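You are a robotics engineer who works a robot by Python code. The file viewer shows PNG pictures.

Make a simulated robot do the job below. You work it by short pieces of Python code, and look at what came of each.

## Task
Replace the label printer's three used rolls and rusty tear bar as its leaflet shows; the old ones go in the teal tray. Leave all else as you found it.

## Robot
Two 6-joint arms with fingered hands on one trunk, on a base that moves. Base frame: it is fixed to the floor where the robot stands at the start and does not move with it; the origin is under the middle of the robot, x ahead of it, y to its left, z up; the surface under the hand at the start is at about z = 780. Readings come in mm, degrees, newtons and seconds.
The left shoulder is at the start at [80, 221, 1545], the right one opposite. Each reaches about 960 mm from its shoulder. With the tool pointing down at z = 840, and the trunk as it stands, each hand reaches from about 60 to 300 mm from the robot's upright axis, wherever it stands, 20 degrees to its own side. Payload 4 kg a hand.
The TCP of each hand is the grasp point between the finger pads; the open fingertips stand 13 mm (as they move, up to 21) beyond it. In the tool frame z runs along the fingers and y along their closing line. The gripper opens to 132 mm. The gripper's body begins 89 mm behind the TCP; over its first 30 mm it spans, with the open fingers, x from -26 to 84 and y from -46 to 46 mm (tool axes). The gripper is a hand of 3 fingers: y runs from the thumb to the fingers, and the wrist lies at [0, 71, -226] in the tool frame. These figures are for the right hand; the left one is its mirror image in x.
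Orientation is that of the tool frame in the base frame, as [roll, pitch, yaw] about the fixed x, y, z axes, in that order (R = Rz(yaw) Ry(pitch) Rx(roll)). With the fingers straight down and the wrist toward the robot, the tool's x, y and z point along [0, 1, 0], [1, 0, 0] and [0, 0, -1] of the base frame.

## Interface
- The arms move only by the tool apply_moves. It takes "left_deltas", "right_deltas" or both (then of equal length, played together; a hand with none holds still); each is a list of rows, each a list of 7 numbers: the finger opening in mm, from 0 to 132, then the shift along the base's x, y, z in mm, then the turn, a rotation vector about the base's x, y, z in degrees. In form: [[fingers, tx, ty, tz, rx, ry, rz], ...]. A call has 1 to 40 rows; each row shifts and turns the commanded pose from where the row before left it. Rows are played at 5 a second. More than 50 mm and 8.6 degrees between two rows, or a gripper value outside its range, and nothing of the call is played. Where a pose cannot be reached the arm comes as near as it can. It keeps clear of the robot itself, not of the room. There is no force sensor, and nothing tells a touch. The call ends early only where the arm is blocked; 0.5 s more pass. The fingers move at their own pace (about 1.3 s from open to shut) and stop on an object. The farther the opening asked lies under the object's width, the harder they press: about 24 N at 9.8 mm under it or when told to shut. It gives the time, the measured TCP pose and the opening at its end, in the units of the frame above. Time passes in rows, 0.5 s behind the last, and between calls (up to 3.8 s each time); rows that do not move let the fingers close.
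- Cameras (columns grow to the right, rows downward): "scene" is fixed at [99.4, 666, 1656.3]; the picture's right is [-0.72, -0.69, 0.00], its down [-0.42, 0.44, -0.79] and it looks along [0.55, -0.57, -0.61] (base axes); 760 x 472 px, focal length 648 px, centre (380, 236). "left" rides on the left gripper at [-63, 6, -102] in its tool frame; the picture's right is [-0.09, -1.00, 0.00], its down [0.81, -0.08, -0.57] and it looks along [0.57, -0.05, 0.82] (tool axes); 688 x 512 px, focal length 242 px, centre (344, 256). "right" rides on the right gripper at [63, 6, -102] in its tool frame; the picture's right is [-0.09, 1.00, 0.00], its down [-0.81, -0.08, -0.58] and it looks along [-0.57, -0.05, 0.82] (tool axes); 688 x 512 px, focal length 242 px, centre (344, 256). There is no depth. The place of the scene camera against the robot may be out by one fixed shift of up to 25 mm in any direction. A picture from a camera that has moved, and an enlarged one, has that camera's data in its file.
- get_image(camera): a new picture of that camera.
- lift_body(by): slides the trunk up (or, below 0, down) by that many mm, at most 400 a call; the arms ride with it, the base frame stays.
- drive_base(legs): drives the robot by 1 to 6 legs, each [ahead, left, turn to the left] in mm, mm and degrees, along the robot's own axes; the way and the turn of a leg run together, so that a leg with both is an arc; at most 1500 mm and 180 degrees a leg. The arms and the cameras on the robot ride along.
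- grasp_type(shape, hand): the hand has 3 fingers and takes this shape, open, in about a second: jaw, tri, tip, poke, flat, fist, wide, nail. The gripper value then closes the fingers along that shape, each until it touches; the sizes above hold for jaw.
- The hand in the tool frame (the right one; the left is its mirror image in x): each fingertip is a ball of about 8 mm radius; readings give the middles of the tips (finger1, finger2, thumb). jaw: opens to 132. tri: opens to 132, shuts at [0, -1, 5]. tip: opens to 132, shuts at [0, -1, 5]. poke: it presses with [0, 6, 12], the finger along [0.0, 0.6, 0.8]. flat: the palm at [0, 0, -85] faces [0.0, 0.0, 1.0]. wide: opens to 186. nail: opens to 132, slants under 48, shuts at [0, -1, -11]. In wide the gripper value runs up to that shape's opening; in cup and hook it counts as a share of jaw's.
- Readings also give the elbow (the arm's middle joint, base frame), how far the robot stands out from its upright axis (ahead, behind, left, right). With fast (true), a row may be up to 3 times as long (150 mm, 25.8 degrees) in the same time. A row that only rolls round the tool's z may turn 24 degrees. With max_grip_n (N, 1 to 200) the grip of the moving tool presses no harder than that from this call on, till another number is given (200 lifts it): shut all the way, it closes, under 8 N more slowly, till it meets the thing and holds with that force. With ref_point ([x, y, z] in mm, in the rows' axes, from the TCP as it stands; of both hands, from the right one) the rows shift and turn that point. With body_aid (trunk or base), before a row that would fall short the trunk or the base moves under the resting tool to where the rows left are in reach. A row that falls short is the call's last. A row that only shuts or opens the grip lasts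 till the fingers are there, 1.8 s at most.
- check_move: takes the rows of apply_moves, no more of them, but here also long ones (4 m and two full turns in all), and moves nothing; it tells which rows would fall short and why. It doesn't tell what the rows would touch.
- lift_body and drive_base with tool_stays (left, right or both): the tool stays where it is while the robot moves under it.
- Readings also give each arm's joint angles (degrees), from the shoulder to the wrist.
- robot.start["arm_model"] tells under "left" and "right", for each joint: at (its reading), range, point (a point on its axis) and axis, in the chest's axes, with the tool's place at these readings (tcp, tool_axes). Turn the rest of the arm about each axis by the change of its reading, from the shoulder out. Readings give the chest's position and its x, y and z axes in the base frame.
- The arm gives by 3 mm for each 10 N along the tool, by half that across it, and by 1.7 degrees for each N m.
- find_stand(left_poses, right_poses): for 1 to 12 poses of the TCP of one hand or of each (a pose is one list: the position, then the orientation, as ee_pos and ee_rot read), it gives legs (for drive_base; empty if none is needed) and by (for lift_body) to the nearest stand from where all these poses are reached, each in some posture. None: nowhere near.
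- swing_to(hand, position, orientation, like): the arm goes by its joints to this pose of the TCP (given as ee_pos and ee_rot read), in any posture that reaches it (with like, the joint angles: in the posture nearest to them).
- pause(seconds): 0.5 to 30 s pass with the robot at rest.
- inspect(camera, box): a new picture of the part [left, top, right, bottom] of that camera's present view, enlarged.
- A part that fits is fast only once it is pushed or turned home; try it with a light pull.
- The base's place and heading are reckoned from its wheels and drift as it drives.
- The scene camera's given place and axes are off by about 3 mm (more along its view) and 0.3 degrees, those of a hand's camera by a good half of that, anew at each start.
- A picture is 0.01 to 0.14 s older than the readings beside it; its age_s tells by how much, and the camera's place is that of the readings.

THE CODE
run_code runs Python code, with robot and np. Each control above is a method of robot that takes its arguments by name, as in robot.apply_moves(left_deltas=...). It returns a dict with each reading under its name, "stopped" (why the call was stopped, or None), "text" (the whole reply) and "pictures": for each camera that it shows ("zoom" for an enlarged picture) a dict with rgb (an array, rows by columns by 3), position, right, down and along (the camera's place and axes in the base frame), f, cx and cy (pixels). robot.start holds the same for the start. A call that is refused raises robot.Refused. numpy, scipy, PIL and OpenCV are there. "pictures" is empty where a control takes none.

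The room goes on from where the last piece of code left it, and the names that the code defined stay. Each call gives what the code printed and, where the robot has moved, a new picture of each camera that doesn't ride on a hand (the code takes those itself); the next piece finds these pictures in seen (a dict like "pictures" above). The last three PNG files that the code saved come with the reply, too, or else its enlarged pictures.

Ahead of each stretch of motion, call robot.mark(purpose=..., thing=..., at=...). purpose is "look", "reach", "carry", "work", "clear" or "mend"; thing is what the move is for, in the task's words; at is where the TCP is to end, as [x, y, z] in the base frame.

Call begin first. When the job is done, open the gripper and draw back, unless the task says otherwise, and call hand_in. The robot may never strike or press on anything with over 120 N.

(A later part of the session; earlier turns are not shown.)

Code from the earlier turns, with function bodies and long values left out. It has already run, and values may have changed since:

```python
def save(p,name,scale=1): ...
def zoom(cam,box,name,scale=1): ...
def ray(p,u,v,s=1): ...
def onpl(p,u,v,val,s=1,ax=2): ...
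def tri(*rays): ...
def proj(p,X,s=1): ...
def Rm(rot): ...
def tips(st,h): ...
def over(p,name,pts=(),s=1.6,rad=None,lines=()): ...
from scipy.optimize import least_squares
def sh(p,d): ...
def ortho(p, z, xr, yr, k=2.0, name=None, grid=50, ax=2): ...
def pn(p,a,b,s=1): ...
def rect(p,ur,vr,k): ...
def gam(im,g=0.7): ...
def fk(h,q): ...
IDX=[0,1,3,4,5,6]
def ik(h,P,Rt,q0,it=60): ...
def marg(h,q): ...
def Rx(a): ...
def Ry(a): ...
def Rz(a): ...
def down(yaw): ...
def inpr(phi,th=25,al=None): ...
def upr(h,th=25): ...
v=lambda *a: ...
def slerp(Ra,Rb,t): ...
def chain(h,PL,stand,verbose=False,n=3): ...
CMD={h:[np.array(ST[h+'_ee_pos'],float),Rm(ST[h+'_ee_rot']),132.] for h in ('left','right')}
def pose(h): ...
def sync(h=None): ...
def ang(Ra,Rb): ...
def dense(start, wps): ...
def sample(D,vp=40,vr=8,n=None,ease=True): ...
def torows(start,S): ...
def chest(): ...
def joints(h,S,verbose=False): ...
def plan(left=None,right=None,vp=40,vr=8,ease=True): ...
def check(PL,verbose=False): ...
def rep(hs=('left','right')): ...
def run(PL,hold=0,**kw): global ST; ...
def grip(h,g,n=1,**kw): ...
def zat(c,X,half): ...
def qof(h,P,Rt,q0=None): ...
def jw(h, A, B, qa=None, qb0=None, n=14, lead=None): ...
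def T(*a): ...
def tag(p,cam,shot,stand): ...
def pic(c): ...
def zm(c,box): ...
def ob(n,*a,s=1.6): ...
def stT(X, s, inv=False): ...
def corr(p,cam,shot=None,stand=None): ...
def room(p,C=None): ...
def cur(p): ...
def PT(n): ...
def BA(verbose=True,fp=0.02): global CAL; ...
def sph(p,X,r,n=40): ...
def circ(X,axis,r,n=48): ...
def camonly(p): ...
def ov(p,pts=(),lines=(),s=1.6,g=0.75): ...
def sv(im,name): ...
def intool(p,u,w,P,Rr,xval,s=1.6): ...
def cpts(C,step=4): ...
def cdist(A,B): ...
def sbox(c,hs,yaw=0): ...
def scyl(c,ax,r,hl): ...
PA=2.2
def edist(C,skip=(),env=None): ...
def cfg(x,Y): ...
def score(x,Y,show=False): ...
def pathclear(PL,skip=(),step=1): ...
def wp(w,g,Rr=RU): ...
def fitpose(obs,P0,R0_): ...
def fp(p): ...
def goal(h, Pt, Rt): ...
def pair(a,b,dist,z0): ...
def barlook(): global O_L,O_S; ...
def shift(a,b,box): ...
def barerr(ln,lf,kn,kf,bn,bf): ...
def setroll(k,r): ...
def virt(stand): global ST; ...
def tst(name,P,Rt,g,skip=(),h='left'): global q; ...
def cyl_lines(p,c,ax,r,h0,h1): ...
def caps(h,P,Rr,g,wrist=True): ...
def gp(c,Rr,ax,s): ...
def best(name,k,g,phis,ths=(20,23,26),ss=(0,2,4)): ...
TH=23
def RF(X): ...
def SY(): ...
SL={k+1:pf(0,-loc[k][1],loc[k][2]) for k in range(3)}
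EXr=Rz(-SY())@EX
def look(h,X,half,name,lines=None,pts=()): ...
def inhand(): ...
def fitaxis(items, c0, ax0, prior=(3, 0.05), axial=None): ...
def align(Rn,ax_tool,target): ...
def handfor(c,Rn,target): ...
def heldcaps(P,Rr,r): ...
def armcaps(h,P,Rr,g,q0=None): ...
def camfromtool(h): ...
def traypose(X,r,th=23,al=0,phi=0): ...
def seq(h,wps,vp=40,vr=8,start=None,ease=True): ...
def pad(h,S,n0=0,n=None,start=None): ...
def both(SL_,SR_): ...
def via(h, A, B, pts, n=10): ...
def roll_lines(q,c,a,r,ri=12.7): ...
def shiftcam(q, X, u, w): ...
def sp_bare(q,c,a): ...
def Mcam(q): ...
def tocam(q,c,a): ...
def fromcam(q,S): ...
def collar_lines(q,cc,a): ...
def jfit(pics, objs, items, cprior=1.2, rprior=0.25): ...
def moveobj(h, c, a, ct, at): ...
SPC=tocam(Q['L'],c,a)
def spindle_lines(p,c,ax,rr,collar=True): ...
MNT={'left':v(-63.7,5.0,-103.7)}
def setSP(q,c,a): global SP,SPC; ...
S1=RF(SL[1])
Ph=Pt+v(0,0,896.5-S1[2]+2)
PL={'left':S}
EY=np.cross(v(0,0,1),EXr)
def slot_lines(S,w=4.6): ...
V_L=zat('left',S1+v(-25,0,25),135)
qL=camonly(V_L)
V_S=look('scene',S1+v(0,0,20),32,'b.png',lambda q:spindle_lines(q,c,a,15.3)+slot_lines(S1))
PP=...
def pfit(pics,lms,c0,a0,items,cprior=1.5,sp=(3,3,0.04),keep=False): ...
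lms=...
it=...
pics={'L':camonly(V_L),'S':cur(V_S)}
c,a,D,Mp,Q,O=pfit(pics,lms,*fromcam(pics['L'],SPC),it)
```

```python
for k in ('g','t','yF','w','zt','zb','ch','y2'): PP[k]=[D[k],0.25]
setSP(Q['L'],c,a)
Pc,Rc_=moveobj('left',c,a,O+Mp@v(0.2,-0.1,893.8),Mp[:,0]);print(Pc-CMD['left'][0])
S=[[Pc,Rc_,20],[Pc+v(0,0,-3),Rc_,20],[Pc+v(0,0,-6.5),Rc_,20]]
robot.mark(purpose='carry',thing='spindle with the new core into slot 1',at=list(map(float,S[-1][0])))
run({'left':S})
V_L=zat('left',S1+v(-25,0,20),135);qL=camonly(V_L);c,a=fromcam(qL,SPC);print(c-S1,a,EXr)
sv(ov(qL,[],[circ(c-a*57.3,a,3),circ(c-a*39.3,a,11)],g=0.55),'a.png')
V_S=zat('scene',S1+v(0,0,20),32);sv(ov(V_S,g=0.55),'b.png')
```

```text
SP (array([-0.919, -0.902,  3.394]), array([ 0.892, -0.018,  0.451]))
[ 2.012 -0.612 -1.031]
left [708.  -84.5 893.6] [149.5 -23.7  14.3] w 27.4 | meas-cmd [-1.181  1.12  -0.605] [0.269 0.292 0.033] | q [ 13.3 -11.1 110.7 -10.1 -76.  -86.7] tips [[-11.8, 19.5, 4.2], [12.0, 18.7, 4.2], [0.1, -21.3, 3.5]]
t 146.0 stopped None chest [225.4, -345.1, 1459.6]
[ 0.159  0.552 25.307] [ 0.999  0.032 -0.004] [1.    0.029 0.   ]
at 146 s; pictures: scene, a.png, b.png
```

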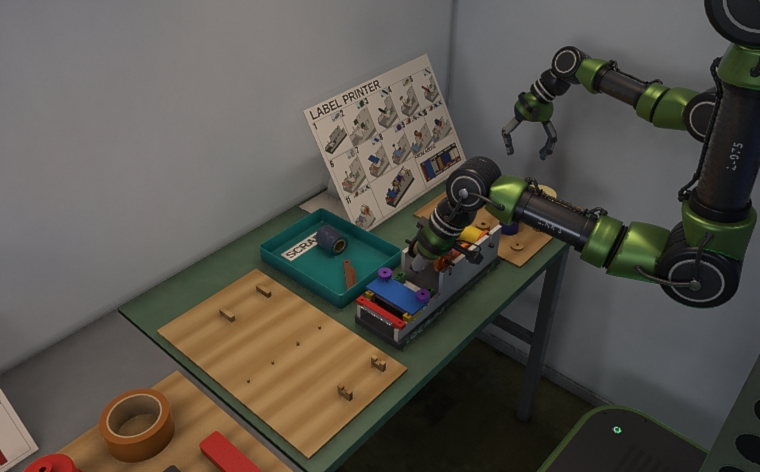

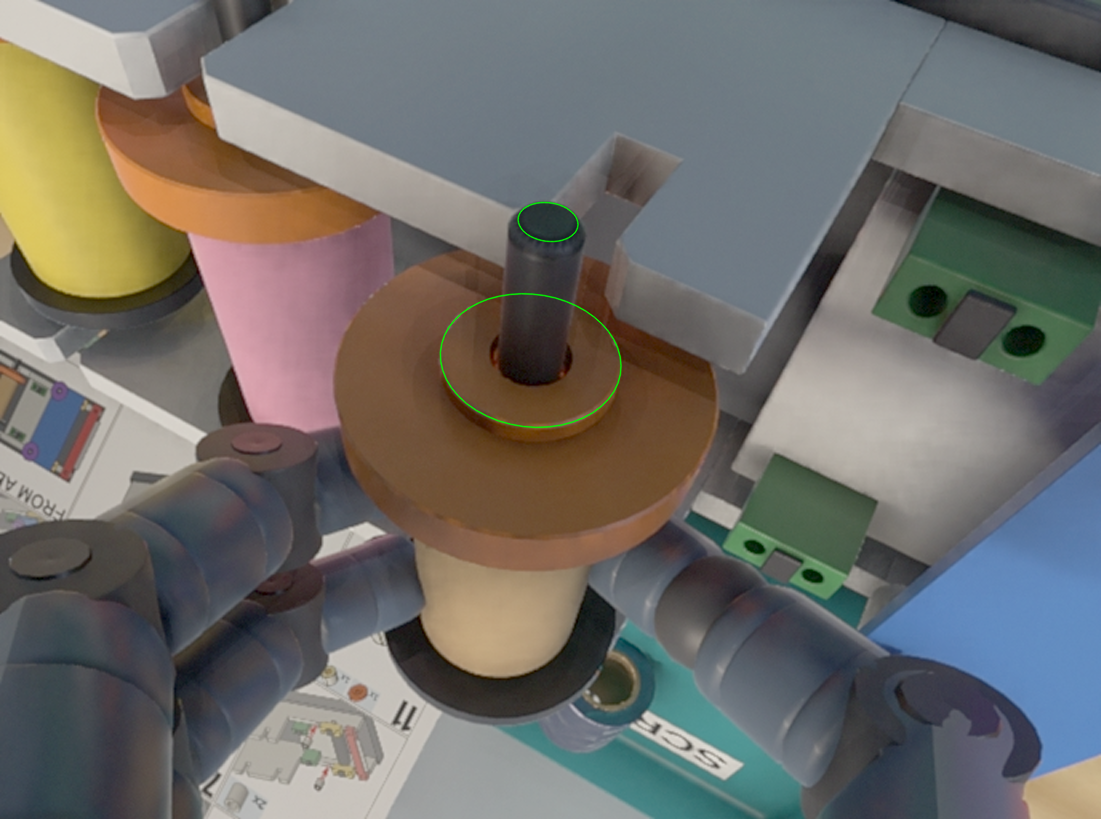

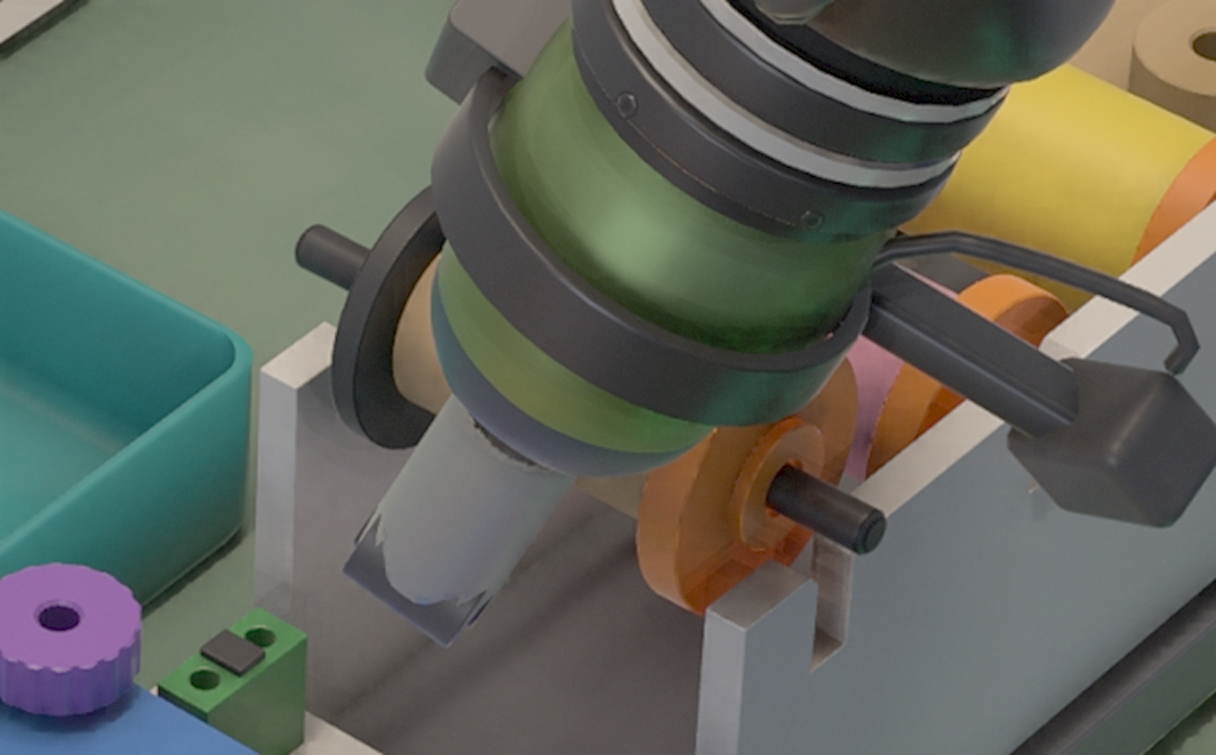

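```python
lmS=[l for l in lms if l[0]=='S']
lms=[('L',615,132,'-g-t,-w,zb'),('L',683,159,'-g-t,w,zb'),('L',766,320,'-g-t,yF,zt'),('L',743,373,'-g,yF,zt'),('L',629,262,'-g-t,w+ch,zt'),('L',620,238,'-g-t,w,zt-ch'),('L',616,317,'-g,w+ch,zt'),
('L',206,74,'-g-t,y2+w+ch,zt'),('L',219,139,'-g,y2+w+ch,zt'),('L',203,60,'-g-t,y2+w,zt-ch'),('L',115,34,'-g-t,y2-w-ch,zt'),('L',135,98,'-g,y2-w-ch,zt'),('L',149,32,'-g-t,y2-w,zt-ch')]+lmS
it=[('L',548,221,'pt',-57.3,0),('L',334,380,'circ',-36,24),('L',719,401,'circ',-36,24),('L',535,538,'circ',-36,24),('L',535,572,'circ',-29.4,24),('L',500,718,'circ',27,23.9),('L',385,632,'circ',27,23.9),('L',617,615,'circ',27,23.9),
('S',871,533,'pt',-57.3,0),('S',295,251,'circ',56.5,3.7),('S',360,243,'sil',45,4),('S',335,285,'sil',45,4),('S',830,485,'sil',-47,4),('S',815,533,'sil',-47,4),('S',637,532,'circ',-29.4,24),('S',331,368,'circ',33,23.9)]
pics={'L':camonly(V_L),'S':cur(V_S)}
c,a,D,Mp,Q,O=pfit(pics,lms,*fromcam(pics['L'],SPC),it)
```

```text
res [ 1.  1. -1.  1.  1.  1. -1.  0.  1. -1. -2. -1.  1. -1. -0.  1.  3. -2.  0. -3. -1.  1.  1. -1. -1.  1. -1. -1.  1.  0.  1.  0.  1.  1. -0.  0. -1.  1.  1.
 -1.  1. -1. -1. -3. -3.  0. -0.  1. -0.  1. -2.  3. -0. -1. -2.  1.  2.  2.  0. -0. -0. -1.  0. -2.] 
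cams [ 1.3  0.2 -0.4  0.4 -0.3  0.4] {'g': 41.41, 't': 7.67, 'yF': 23.93, 'w': 4.6, 'zt': 881.57, 'zb': 860.58, 'ch': 2.94, 'y2': -60.06, 'y3': -133.2, 'zb3': 851.1, 'yaw': 0.04}
spindle in printer frame [  1.41   0.89 889.66] axis [ 1.     0.003 -0.006] near stub [-43.59   0.75 889.93] far stub [ 46.41   1.03 889.39]
at 146 s; pictures: none, as the robot has not moved
```

```python
Pc,Rc_=CMD['left'][0]+v(-1.9,-0.9,0),CMD['left'][1]
S=[[Pc,Rc_,20],[Pc+v(0,0,-3),Rc_,20],[Pc+v(0,0,-7),Rc_,20]]
robot.mark(purpose='carry',thing='spindle with the new core into slot 1',at=list(map(float,S[-1][0])))
run({'left':S})
V_L=zat('left',S1+v(-25,0,20),135);qL=camonly(V_L);c,a=fromcam(qL,SPC);print(c-S1,a,EXr)
sv(ov(qL,[],[circ(c-a*57.3,a,3),circ(c-a*39.3,a,11)],g=0.55),'a.png')
V_S=zat('scene',S1+v(0,0,20),32);sv(ov(V_S,g=0.55),'b.png')
```

```text
left [708.4 -84.4 885.9] [149.4 -23.8  14.3] w 27.4 | meas-cmd [ 1.119  2.12  -1.305] [ 0.206  0.172 -0.007] | q [ 13.2 -11.4 109.8 -10.2 -74.8 -86.4] tips [[-11.8, 19.5, 4.2], [12.0, 18.7, 4.2], [0.1, -21.3, 3.5]]
t 147.2 stopped None chest [225.3, -345.1, 1459.6]
[ 1.089  0.775 17.598] [ 0.999  0.033 -0.005] [1.    0.029 0.   ]
at 147 s; pictures: scene, a.png, b.png
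```

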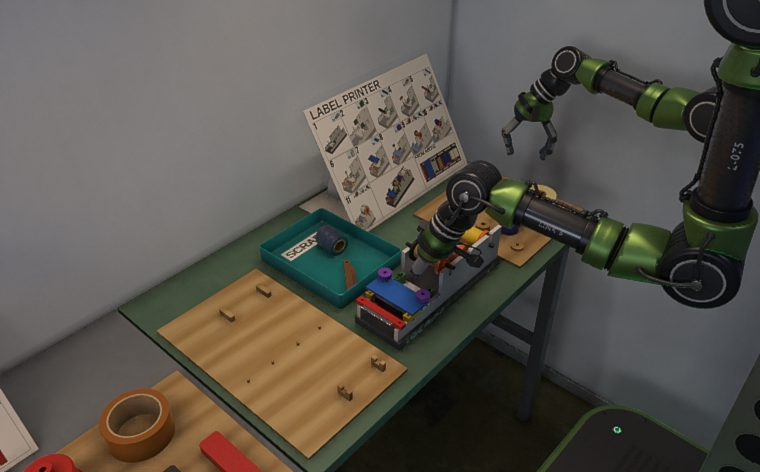

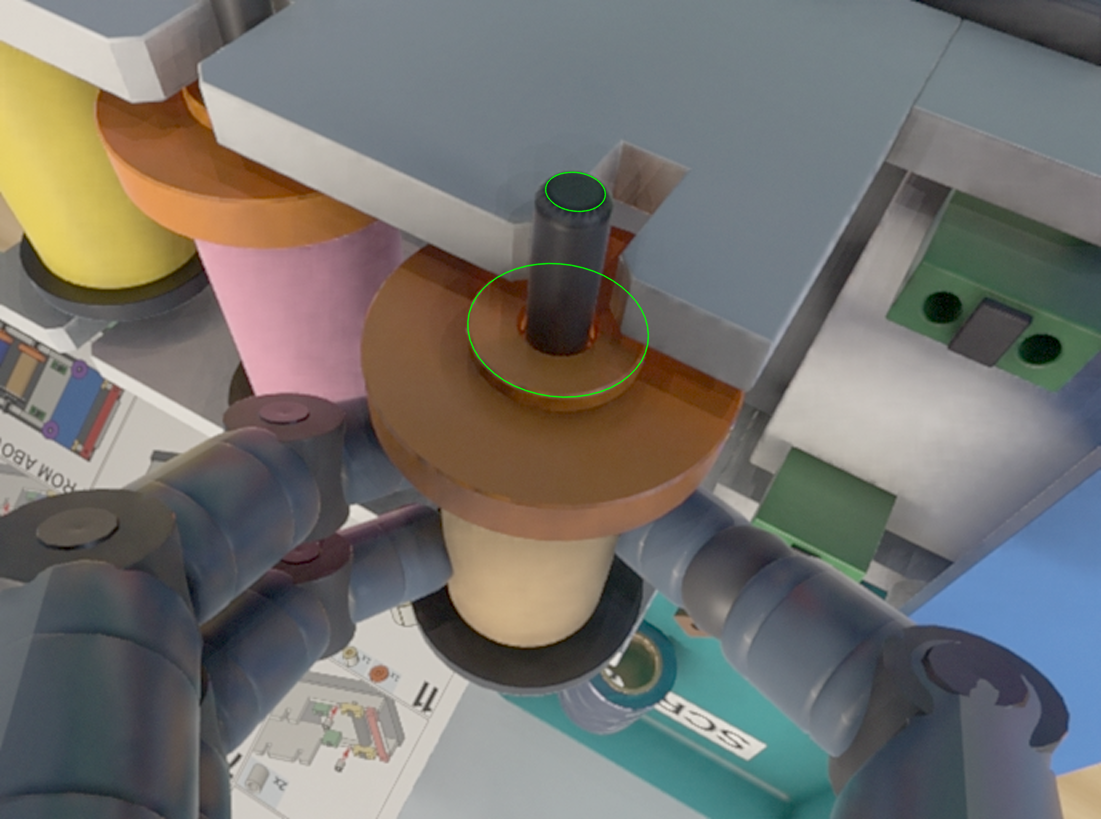

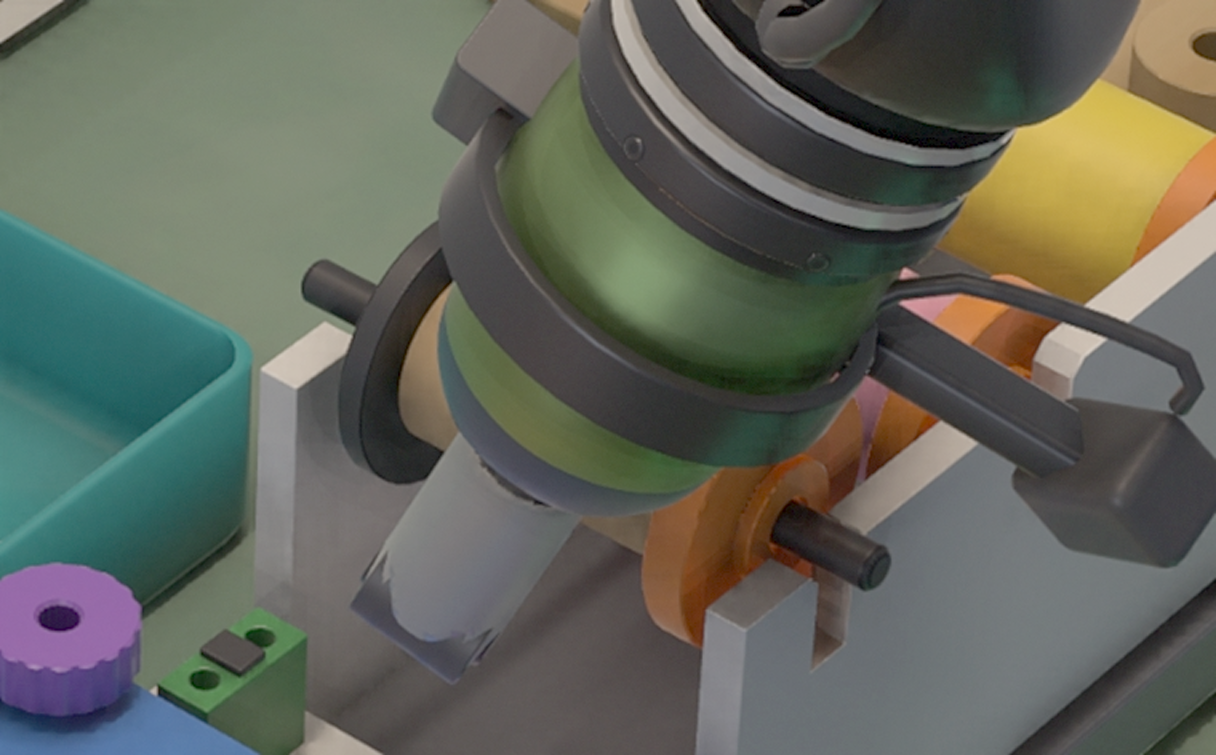

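```python
Pc,Rc_=CMD['left'][0].copy(),CMD['left'][1]
S=[[Pc+v(0,0,-z),Rc_,20] for z in (4,10,15.5,19,21.3)]
robot.mark(purpose='carry',thing='spindle with the new core into slot 1',at=list(map(float,S[-1][0])))
run({'left':S})
V_L=zat('left',S1+v(-25,0,5),135);qL=camonly(V_L);c,a=fromcam(qL,SPC);print(c-S1,a,EXr)
sv(ov(qL,[],[circ(c-a*57.3,a,3),circ(c-a*39.3,a,11)],g=0.55),'a.png')
V_S=zat('scene',S1+v(0,0,20),32);qS=cur(V_S);qS['position']=qS['position']+v(0.4,-0.3,0.4);sv(ov(qS,[],[circ(S1+EXr*x,EXr,3.5) for x in (-57.3,57.3)],g=0.55),'b.png')
```

```text
left [706.6 -84.4 867. ] [149.5 -23.9  14.2] w 27.5 | meas-cmd [-0.681  2.12   1.095] [ 0.319  0.098 -0.066] | q [ 13.1 -11.4 106.5 -10.4 -71.5 -85.7] tips [[-11.8, 19.5, 4.2], [11.4, 19.2, 3.8], [0.4, -21.8, 3.1]]
t 148.5 stopped None chest [225.0, -345.1, 1459.7]
[-0.274 -0.889 -1.327] [ 0.999  0.032 -0.   ] [1.    0.029 0.   ]
at 149 s; pictures: scene, a.png, b.png
```

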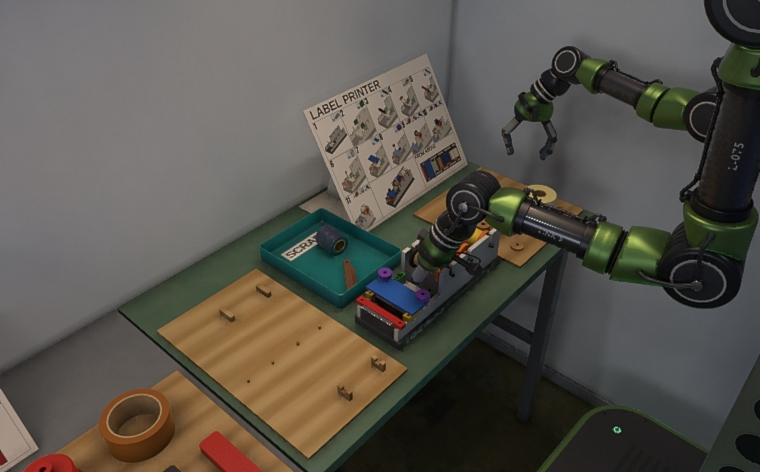

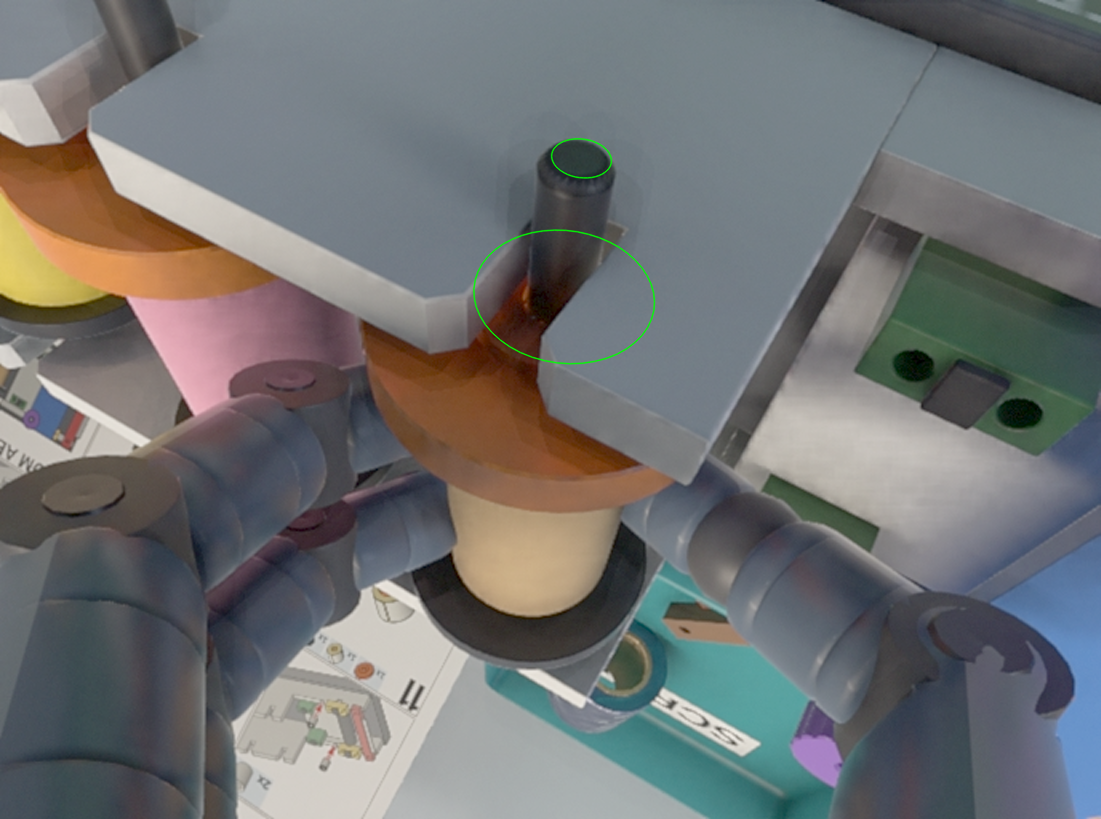

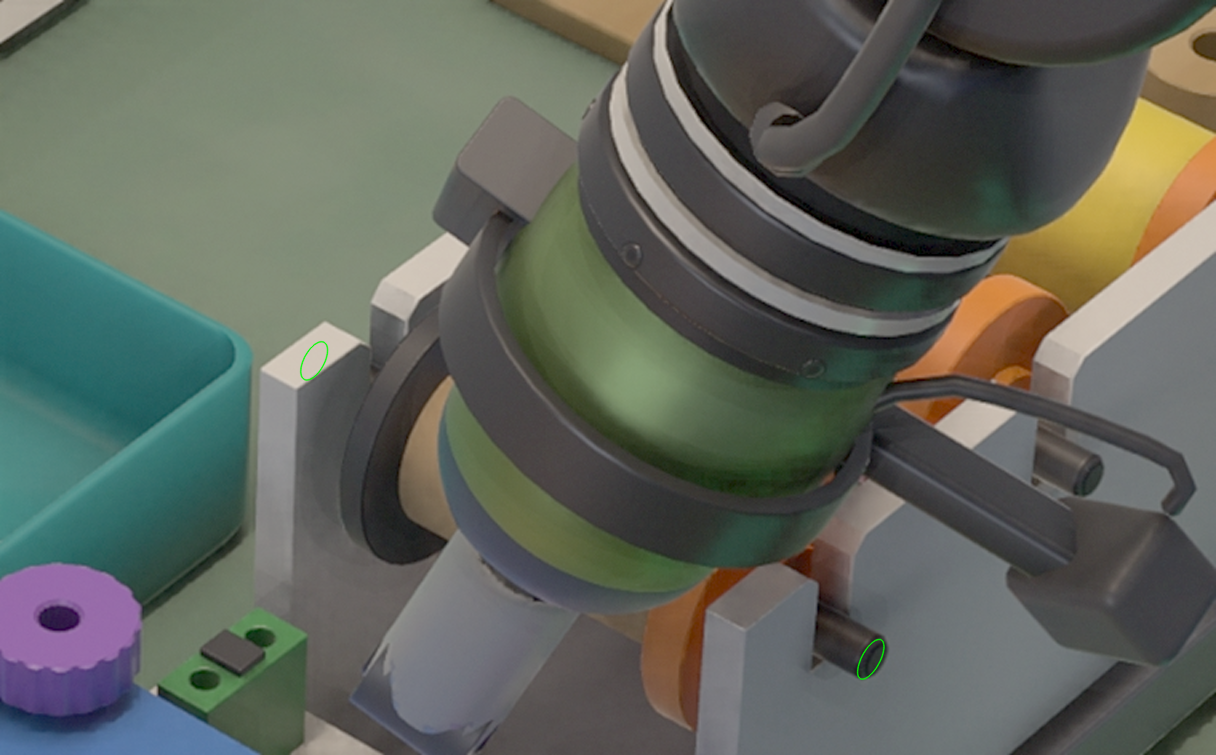

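```python
Pc,Rc_=CMD['left'][0].copy(),CMD['left'][1]
robot.mark(purpose='work',thing='spindle pressed home in slot 1',at=list(map(float,Pc+v(0,0,-2.5))))
run({'left':[[Pc+v(0,0,-2.5),Rc_,20]]})
def stubpic(S,name):
    p=zat('scene',S+v(-20,-20,0),24);q=cur(p);q['position']=q['position']+v(0.4,-0.3,0.4);sv(ov(q,[],[circ(S+EXr*x,EXr,3.5) for x in (-57.3,57.3)],g=0.55),name)
stubpic(S1,'a.png')
run({'left':[[Pc+v(0,0,1),Rc_,20],[Pc+v(0,0,5),Rc_,20]]})
stubpic(S1,'b.png')
```

```text
left [707.3 -84.9 866.1] [149.4 -24.2  14.3] w 27.5 | meas-cmd [0.019 1.62  2.695] [ 0.304 -0.215 -0.006] | q [ 13.2 -11.5 106.4 -10.4 -71.1 -85.7] tips [[-11.8, 19.5, 4.2], [11.9, 19.7, 4.7], [0.4, -21.8, 3.1]]
t 149.1 stopped None chest [224.6, -347.4, 1460.1]
left [706.9 -86.2 869.8] [149.4 -23.9  14.3] w 27.5 | meas-cmd [-0.381  0.32  -1.105] [ 0.23   0.075 -0.007] | q [ 13.1 -11.5 107.2 -10.4 -72.2 -85.7] tips [[-11.8, 18.8, 4.3], [12.3, 18.8, 3.5], [0.4, -21.8, 3.1]]
t 150.0 stopped None chest [225.7, -347.8, 1459.9]
at 150 s; pictures: scene, a.png, b.png
```

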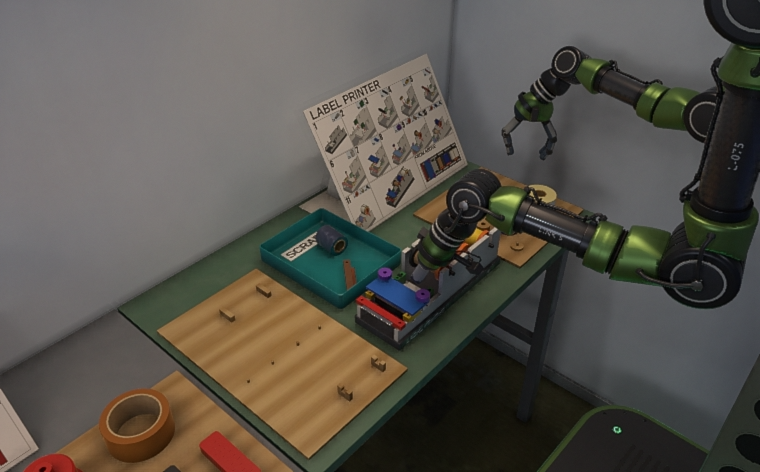

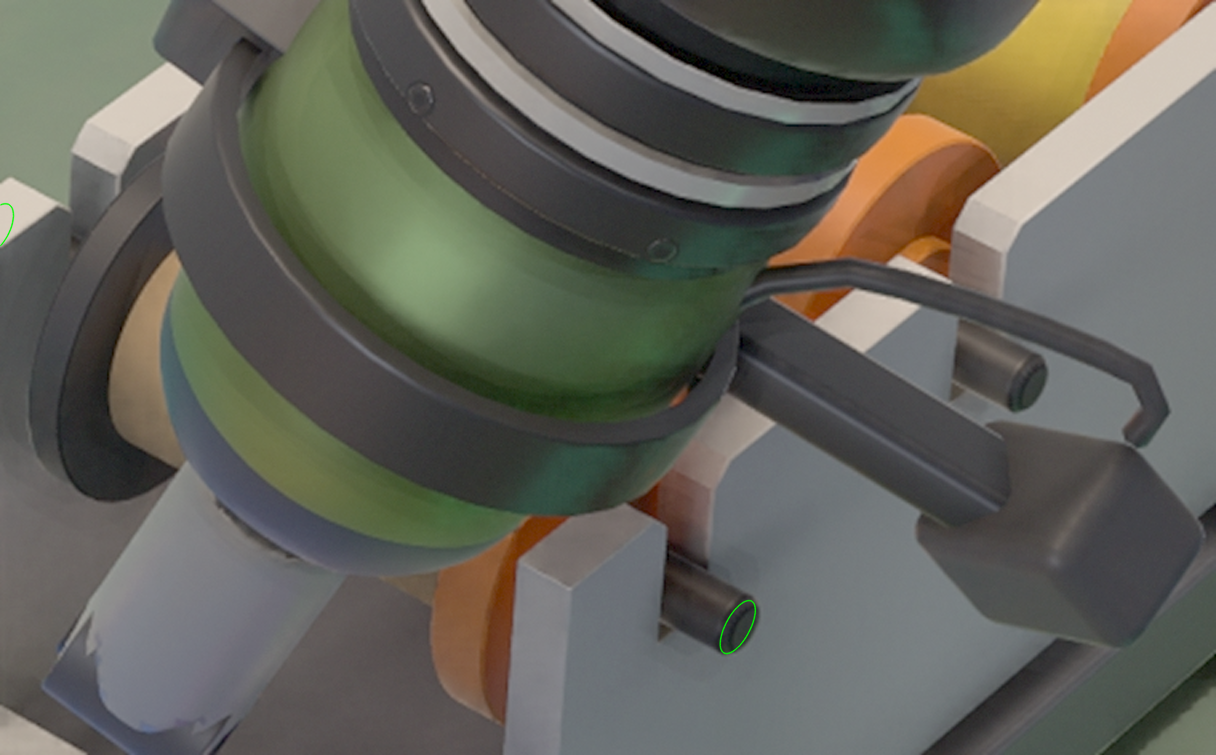

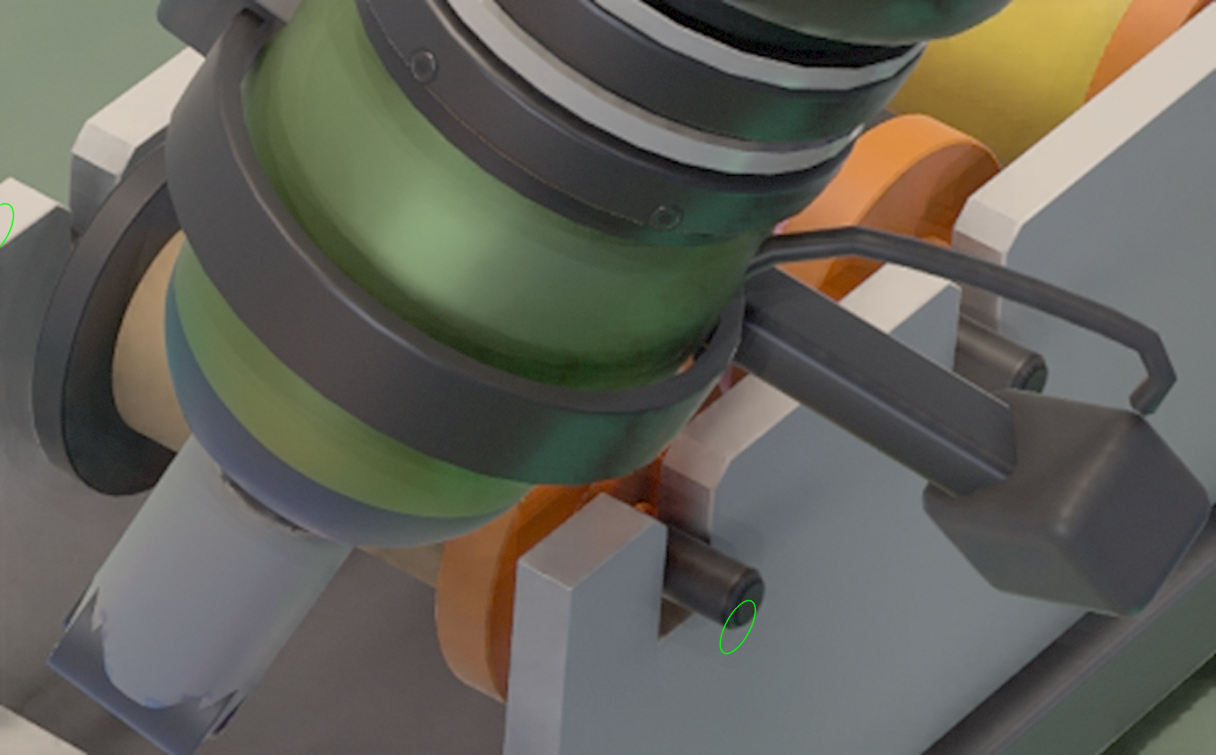

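```python
HELD=[None];setroll(1,15.3)
P1=Pc+v(0,0,-0.8);R1=Rc_
S2=RF(SL[2])+v(0,-0.3,0)
for phi in (-20,-16,-13,-10,-6):
    R2=inpr(phi,TH,PA-SY());P2=gp(S2+v(0,0,-0.9),R2,EXr,2)
    o=[]
    for g in (43,47):
        Cs,q,m=armcaps('left',P2,R2,g,np.array([0,0,0,70,0,-60,-90.]));o.append(edist(Cs,('roll2',))[:2])
    print(phi,q[IDX].round(0),round(m,1),o)
R2=inpr(-13,TH,PA-SY());P2=gp(S2+v(0,0,-0.9),R2,EXr,2)
out1=P1-R1[:,2]*30+v(0,0,22);pre=P2-R2[:,2]*14+v(0,0,24)
mid=(out1+pre)/2+v(0,0,16)
S=seq('left',[(out1,R1,41,8),(mid,slerp(R1,R2,0.55),44,14),(pre,R2,45)],vp=28,vr=8,start=[P1,R1,40])
PL={'left':[[P1,R1,40]]+S};check(PL);pathclear(PL,skip=('roll1',));pathclear({'left':S[1:]})
```

```text
-20 [-26.  -2.  91. -63. -97. -61.] 18.1 [[(-3.1, 'col3', 'fb_pip'), (-0.6, 'roll3', 'fb_mid')], [(-3.0, 'col3', 'fb_pip'), (-1.6, 'roll3', 'fb_mid')]]
-16 [-25.  -4.  94. -60. -95. -62.] 19.7 [[(0.6, 'col3', 'fb_mid'), (1.7, 'roll3', 'fb_mid')], [(0.1, 'col3', 'fb_mid'), (0.5, 'roll3', 'fb_mid')]]
-13 [-23.  -4.  96. -57. -94. -62.] 21.1 [[(2.7, 'col3', 'fb_mid'), (3.1, 'roll3', 'fb_mid')], [(1.6, 'roll3', 'fb_dip'), (2.0, 'col3', 'fb_mid')]]
-10 [-22.  -5.  97. -54. -93. -63.] 22.4 [[(3.8, 'roll3', 'fb_dip'), (3.9, 'roll1', 'th_dip')], [(2.4, 'roll3', 'fb_dip'), (3.3, 'roll1', 'th_dist')]]
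-6 [-19.  -6.  99. -51. -91. -64.] 24.1 [[(1.0, 'roll1', 'th_dip'), (5.1, 'roll3', 'fb_dip')], [(0.5, 'roll1', 'th_dip'), (3.8, 'roll3', 'fb_dip')]]
left 10 rows; min margin 17.1 end [-23.906  -5.012 102.4   -57.657 -97.907 -66.863]
every row is in reach
left fingertips at the last pose, as now bent (base frame): [[695.0, -165.0, 891.0], [717.0, -167.0, 900.0], [704.0, -128.0, 905.0]]
{'left': (4.7, 'roll2', 'fb_dist', 0), 'arms': (np.float64(223.2), 'wrist', 'elbow', 9)}
{'left': (12.2, 'col2', 'fb_dist', 5), 'arms': (np.float64(223.2), 'wrist', 'elbow', 7)}
at 150 s; pictures: scene
```

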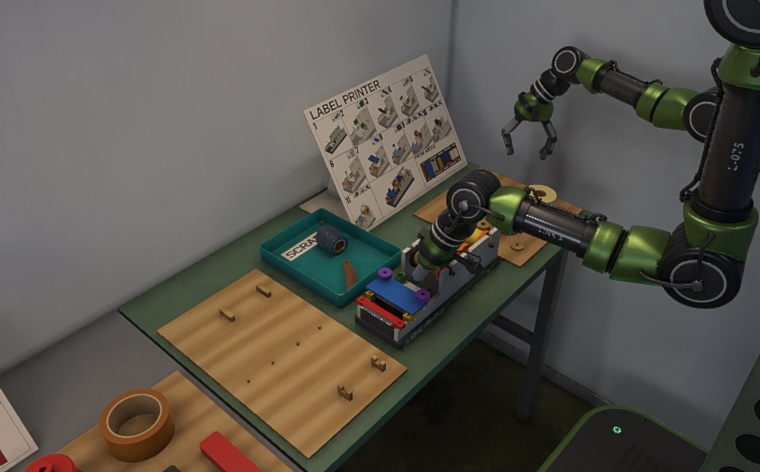

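```python
R2=inpr(-11,TH,PA-SY());P2=gp(S2+v(0,0,-0.9),R2,EXr,2)
u1=-R1[:,2]+EXr*(R1[:,2]@EXr);u1/=np.linalg.norm(u1);u2=-R2[:,2]+EXr*(R2[:,2]@EXr);u2/=np.linalg.norm(u2)
out1=P1+u1*42-EXr*3;pre=P2+u2*30-EXr*2
mid=(out1+pre)/2+v(0,0,20)
wp=[(out1,R1,41,8),(mid,slerp(R1,R2,0.55),44,14),(pre,R2,44)]
pathclear({'left':seq('left',wp,vp=4,start=[P1,R1,40])})
S=seq('left',wp,vp=28,vr=8,start=[P1,R1,40])
robot.mark(purpose='carry',thing='spindle with the new core into slot 1',at=list(map(float,P1)))
run({'left':[[P1+v(0,0,1.5),R1,20],[P1,R1,20]]})
robot.mark(purpose='clear',thing='spindle with the new core',at=list(map(float,out1)))
run({'left':[[P1,R1,40]]+S[:2]})
robot.mark(purpose='reach',thing='used pink roll in slot 2',at=list(map(float,P2)))
run({'left':S[2:]})
V_L=look('left',S2+v(-15,10,10),150,'a.png',lambda q:spindle_lines(q,S2,EXr,17.2)+spindle_lines(q,S1,EXr,15.3))
stubpic(S1,'b.png')
```

```text
{'left': (4.0, 'roll1', 'th_dist', 0), 'arms': (np.float64(227.8), 'wrist', 'elbow', 35)}
left [708.5 -85.5 867.1] [149.5 -24.1  14.2] w 27.5 | meas-cmd [1.219 1.02  1.995] [ 0.368 -0.096 -0.066] | q [ 13.2 -11.4 106.4 -10.3 -71.3 -85.7] tips [[-11.9, 19.5, 3.6], [12.3, 18.8, 3.5], [0.4, -21.8, 3.1]]
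t 150.7 stopped None chest [225.5, -348.1, 1460.2]
left [701.5 -64.5 902.4] [149.4 -23.9  14.5] w 40.1 | meas-cmd [-2.378  3.895  1.258] [-0.277  0.007  0.191] | q [ 16.9 -11.1 112.1  -8.6 -76.8 -90.5] tips [[-12.3, 28.5, 6.0], [13.0, 27.4, 4.6], [0.3, -30.4, 4.6]]
t 152.9 stopped None chest [225.3, -348.4, 1460.8]
left [ 707.9 -151.6  897.6] [-168.1  -22.7   -2.8] w 41.9 | meas-cmd [-0.058  0.831  0.951] [-0.029 -0.145  0.145] | q [-23.6  -5.5 102.6 -55.8 -97.1 -65.7] tips [[-12.0, 29.2, 6.2], [11.8, 29.8, 5.4], [-0.5, -30.9, 3.4]]
t 154.5 stopped None chest [225.5, -347.3, 1460.1]
at 155 s; pictures: scene, a.png, b.png
```

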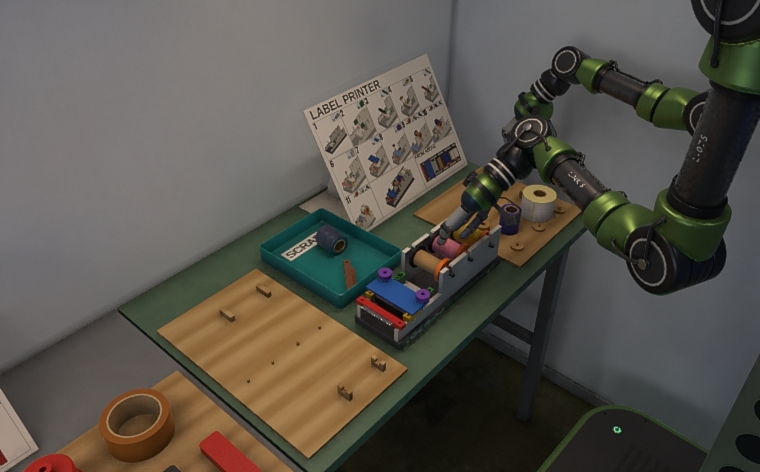

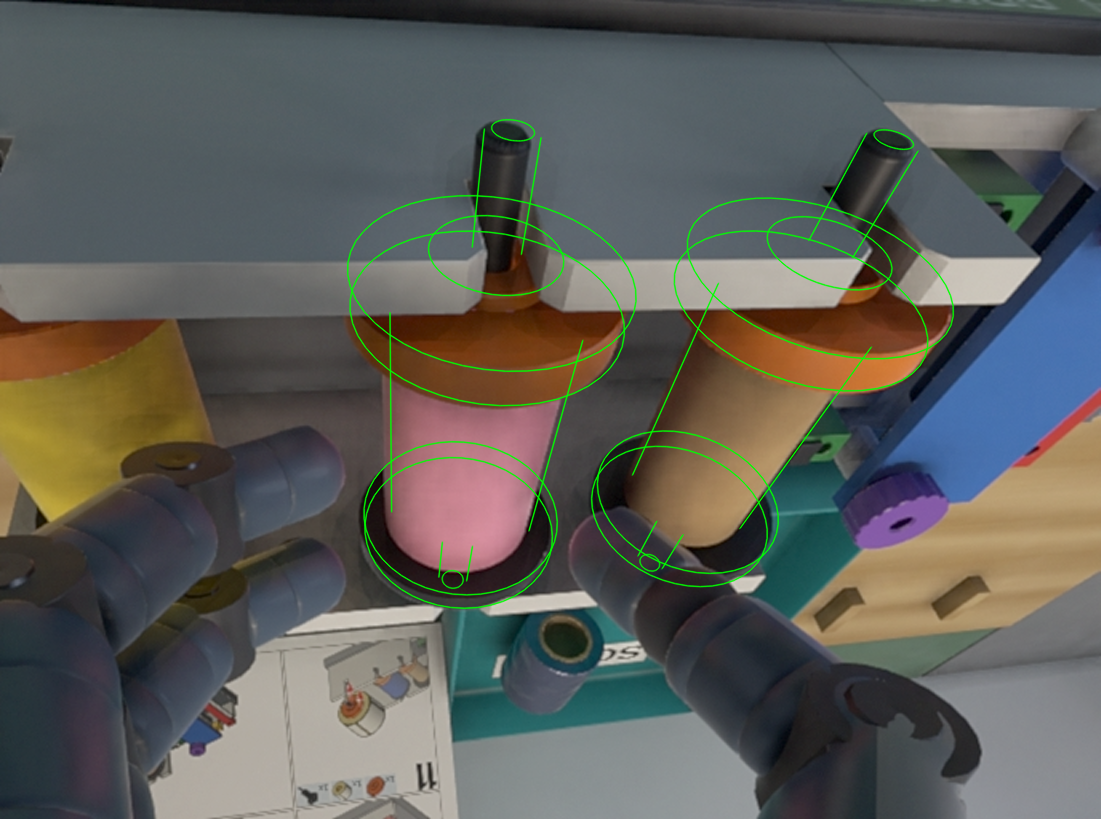

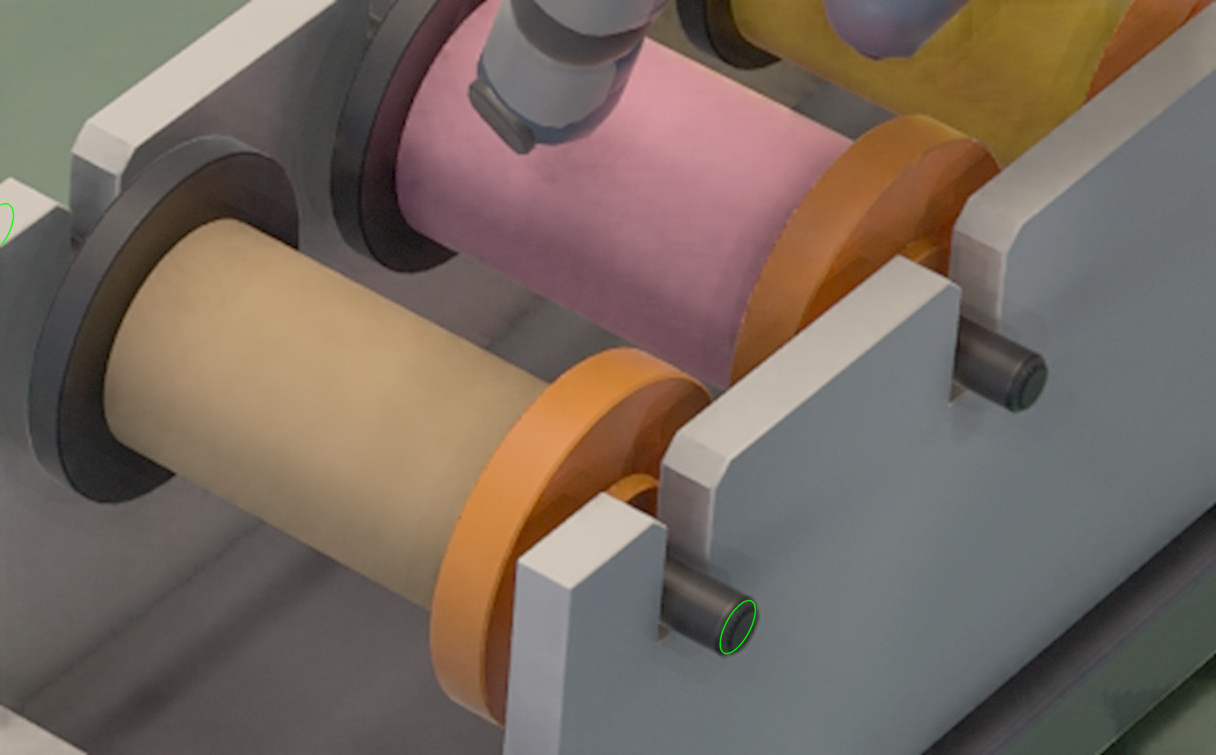

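```python
def tcpcam(q): return q['position']-pose('left')[1]@MNT['left']
qL=camonly(V_L)
it=[(qL,503,131,'pt',-57.3,0),(qL,490,371,'circ',-36,24),(qL,490,407,'circ',-29.4,24),(qL,347,325,'circ',-29.4,24),(qL,619,335,'circ',-29.4,24),(qL,360,520,'circ',27,23.9),(qL,553,535,'circ',27,23.9),(qL,455,594,'circ',27,23.9)]
c,a,res=fitaxis(it,S2,EXr,prior=(2,0.004));print(c-S2,a,res.round(1))
d=gp(c+v(0,0,-0.9),R2,EXr,2)-tcpcam(qL);print(d,P2-CMD['left'][0])
Pc=CMD['left'][0]+d
S=seq('left',[(Pc+u2*16,R2,44,5),(Pc,R2,43)],vp=14)
robot.mark(purpose='reach',thing='used pink roll in slot 2',at=list(map(float,Pc)))
run({'left':S})
V_L=look('left',S2+v(-15,0,0),150,'a.png',lambda q:spindle_lines(q,S2,EXr,17.2))
V_S=look('scene',S2,30,'b.png')
```

```text
[ 0.244 -0.889 -0.068] [ 0.999  0.032 -0.   ] [ 1.9 -0.  -0.4  1.  -0.5  0.8  0.4  0.7 -0.7]
[  2.088   6.191 -30.211] [  1.832   5.78  -29.449]
left [ 709.  -146.6  866. ] [-168.2  -22.6   -2.8] w 41.9 | meas-cmd [-1.046 -0.36  -0.438] [-0.116 -0.04   0.107] | q [-22.3  -5.4  97.4 -55.2 -93.1 -62.2] tips [[-12.0, 29.2, 6.2], [11.8, 29.8, 5.4], [-0.5, -30.9, 3.4]]
t 155.6 stopped None chest [225.3, -347.0, 1460.1]
at 156 s; pictures: scene, a.png, b.png
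```

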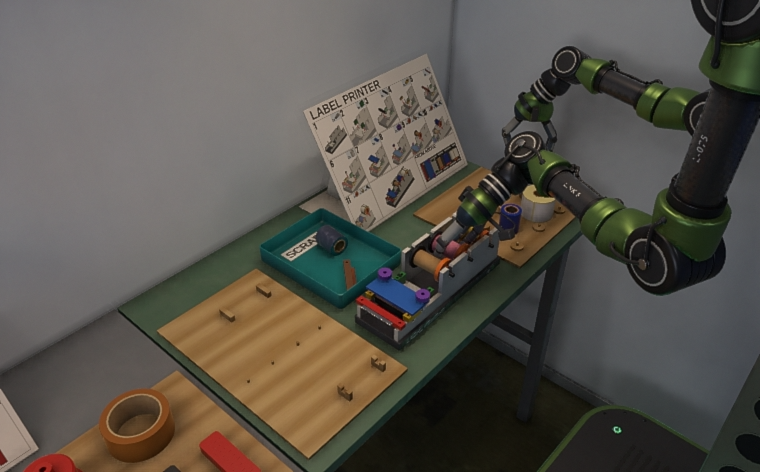

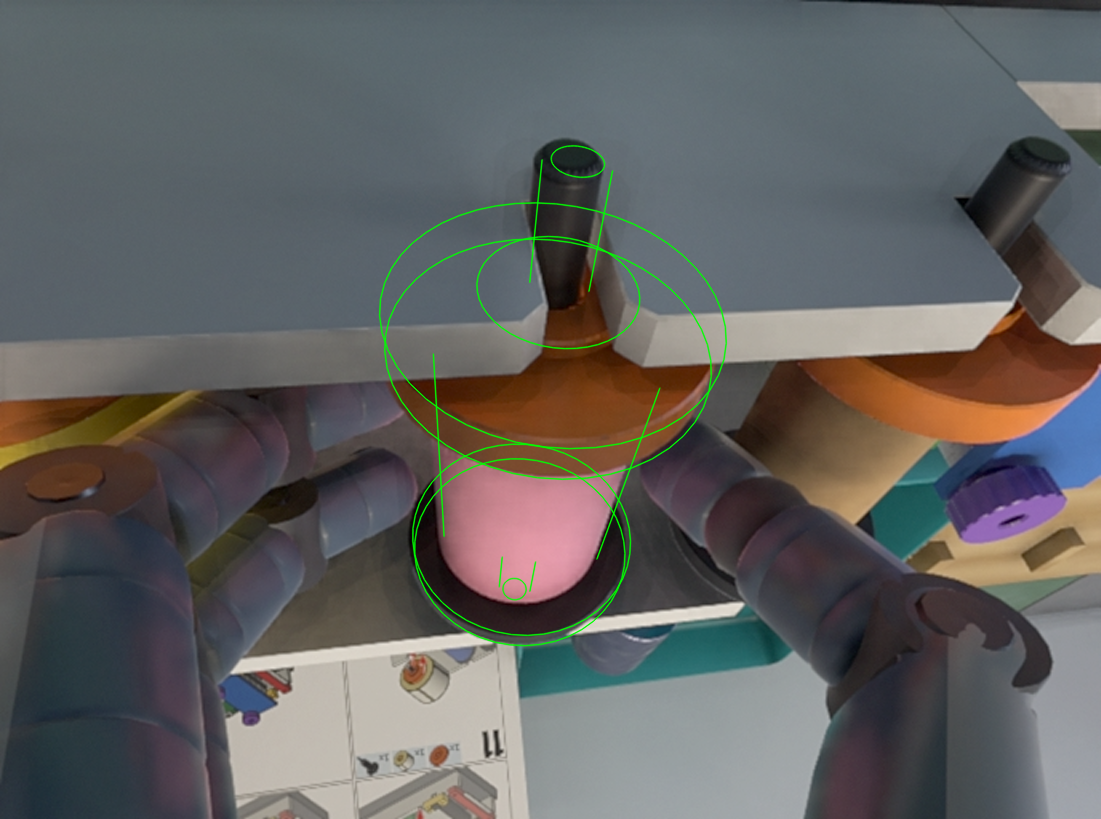

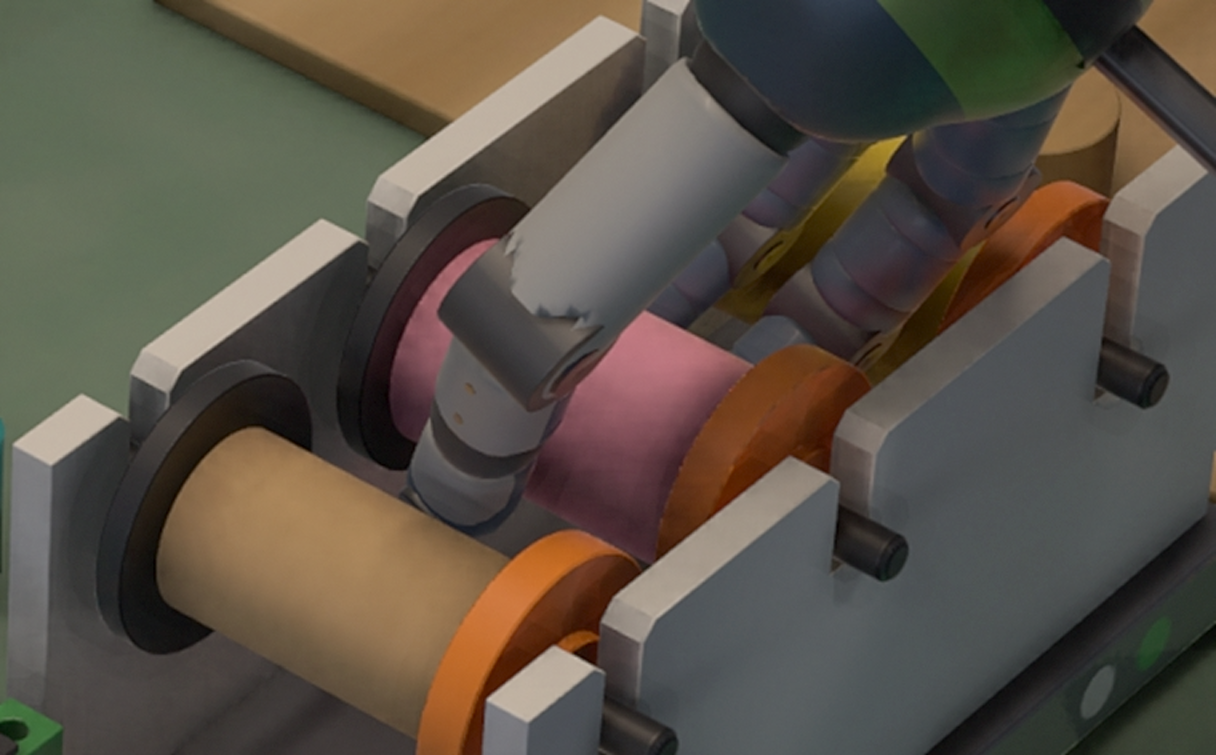

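```python
grip('left',24)
V_L=zat('left',S2+v(-15,0,0),130);qL=camonly(V_L)
sv(ov(qL,[],spindle_lines(qL,c,a,17.2)),'a.png')
```

```text
left [ 708.7 -144.5  865.3] [-168.2  -22.6   -2.8] w 30.8 | meas-cmd [-1.346  1.74  -1.138] [-0.116 -0.04   0.107] | q [-22.2  -5.5  97.4 -55.3 -93.  -62.2] tips [[-12.3, 22.1, 5.4], [11.9, 23.5, 5.3], [0.1, -22.0, 2.6]]
t 156.8 stopped None chest [225.8, -347.2, 1460.4]
at 157 s; pictures: scene, a.png
```

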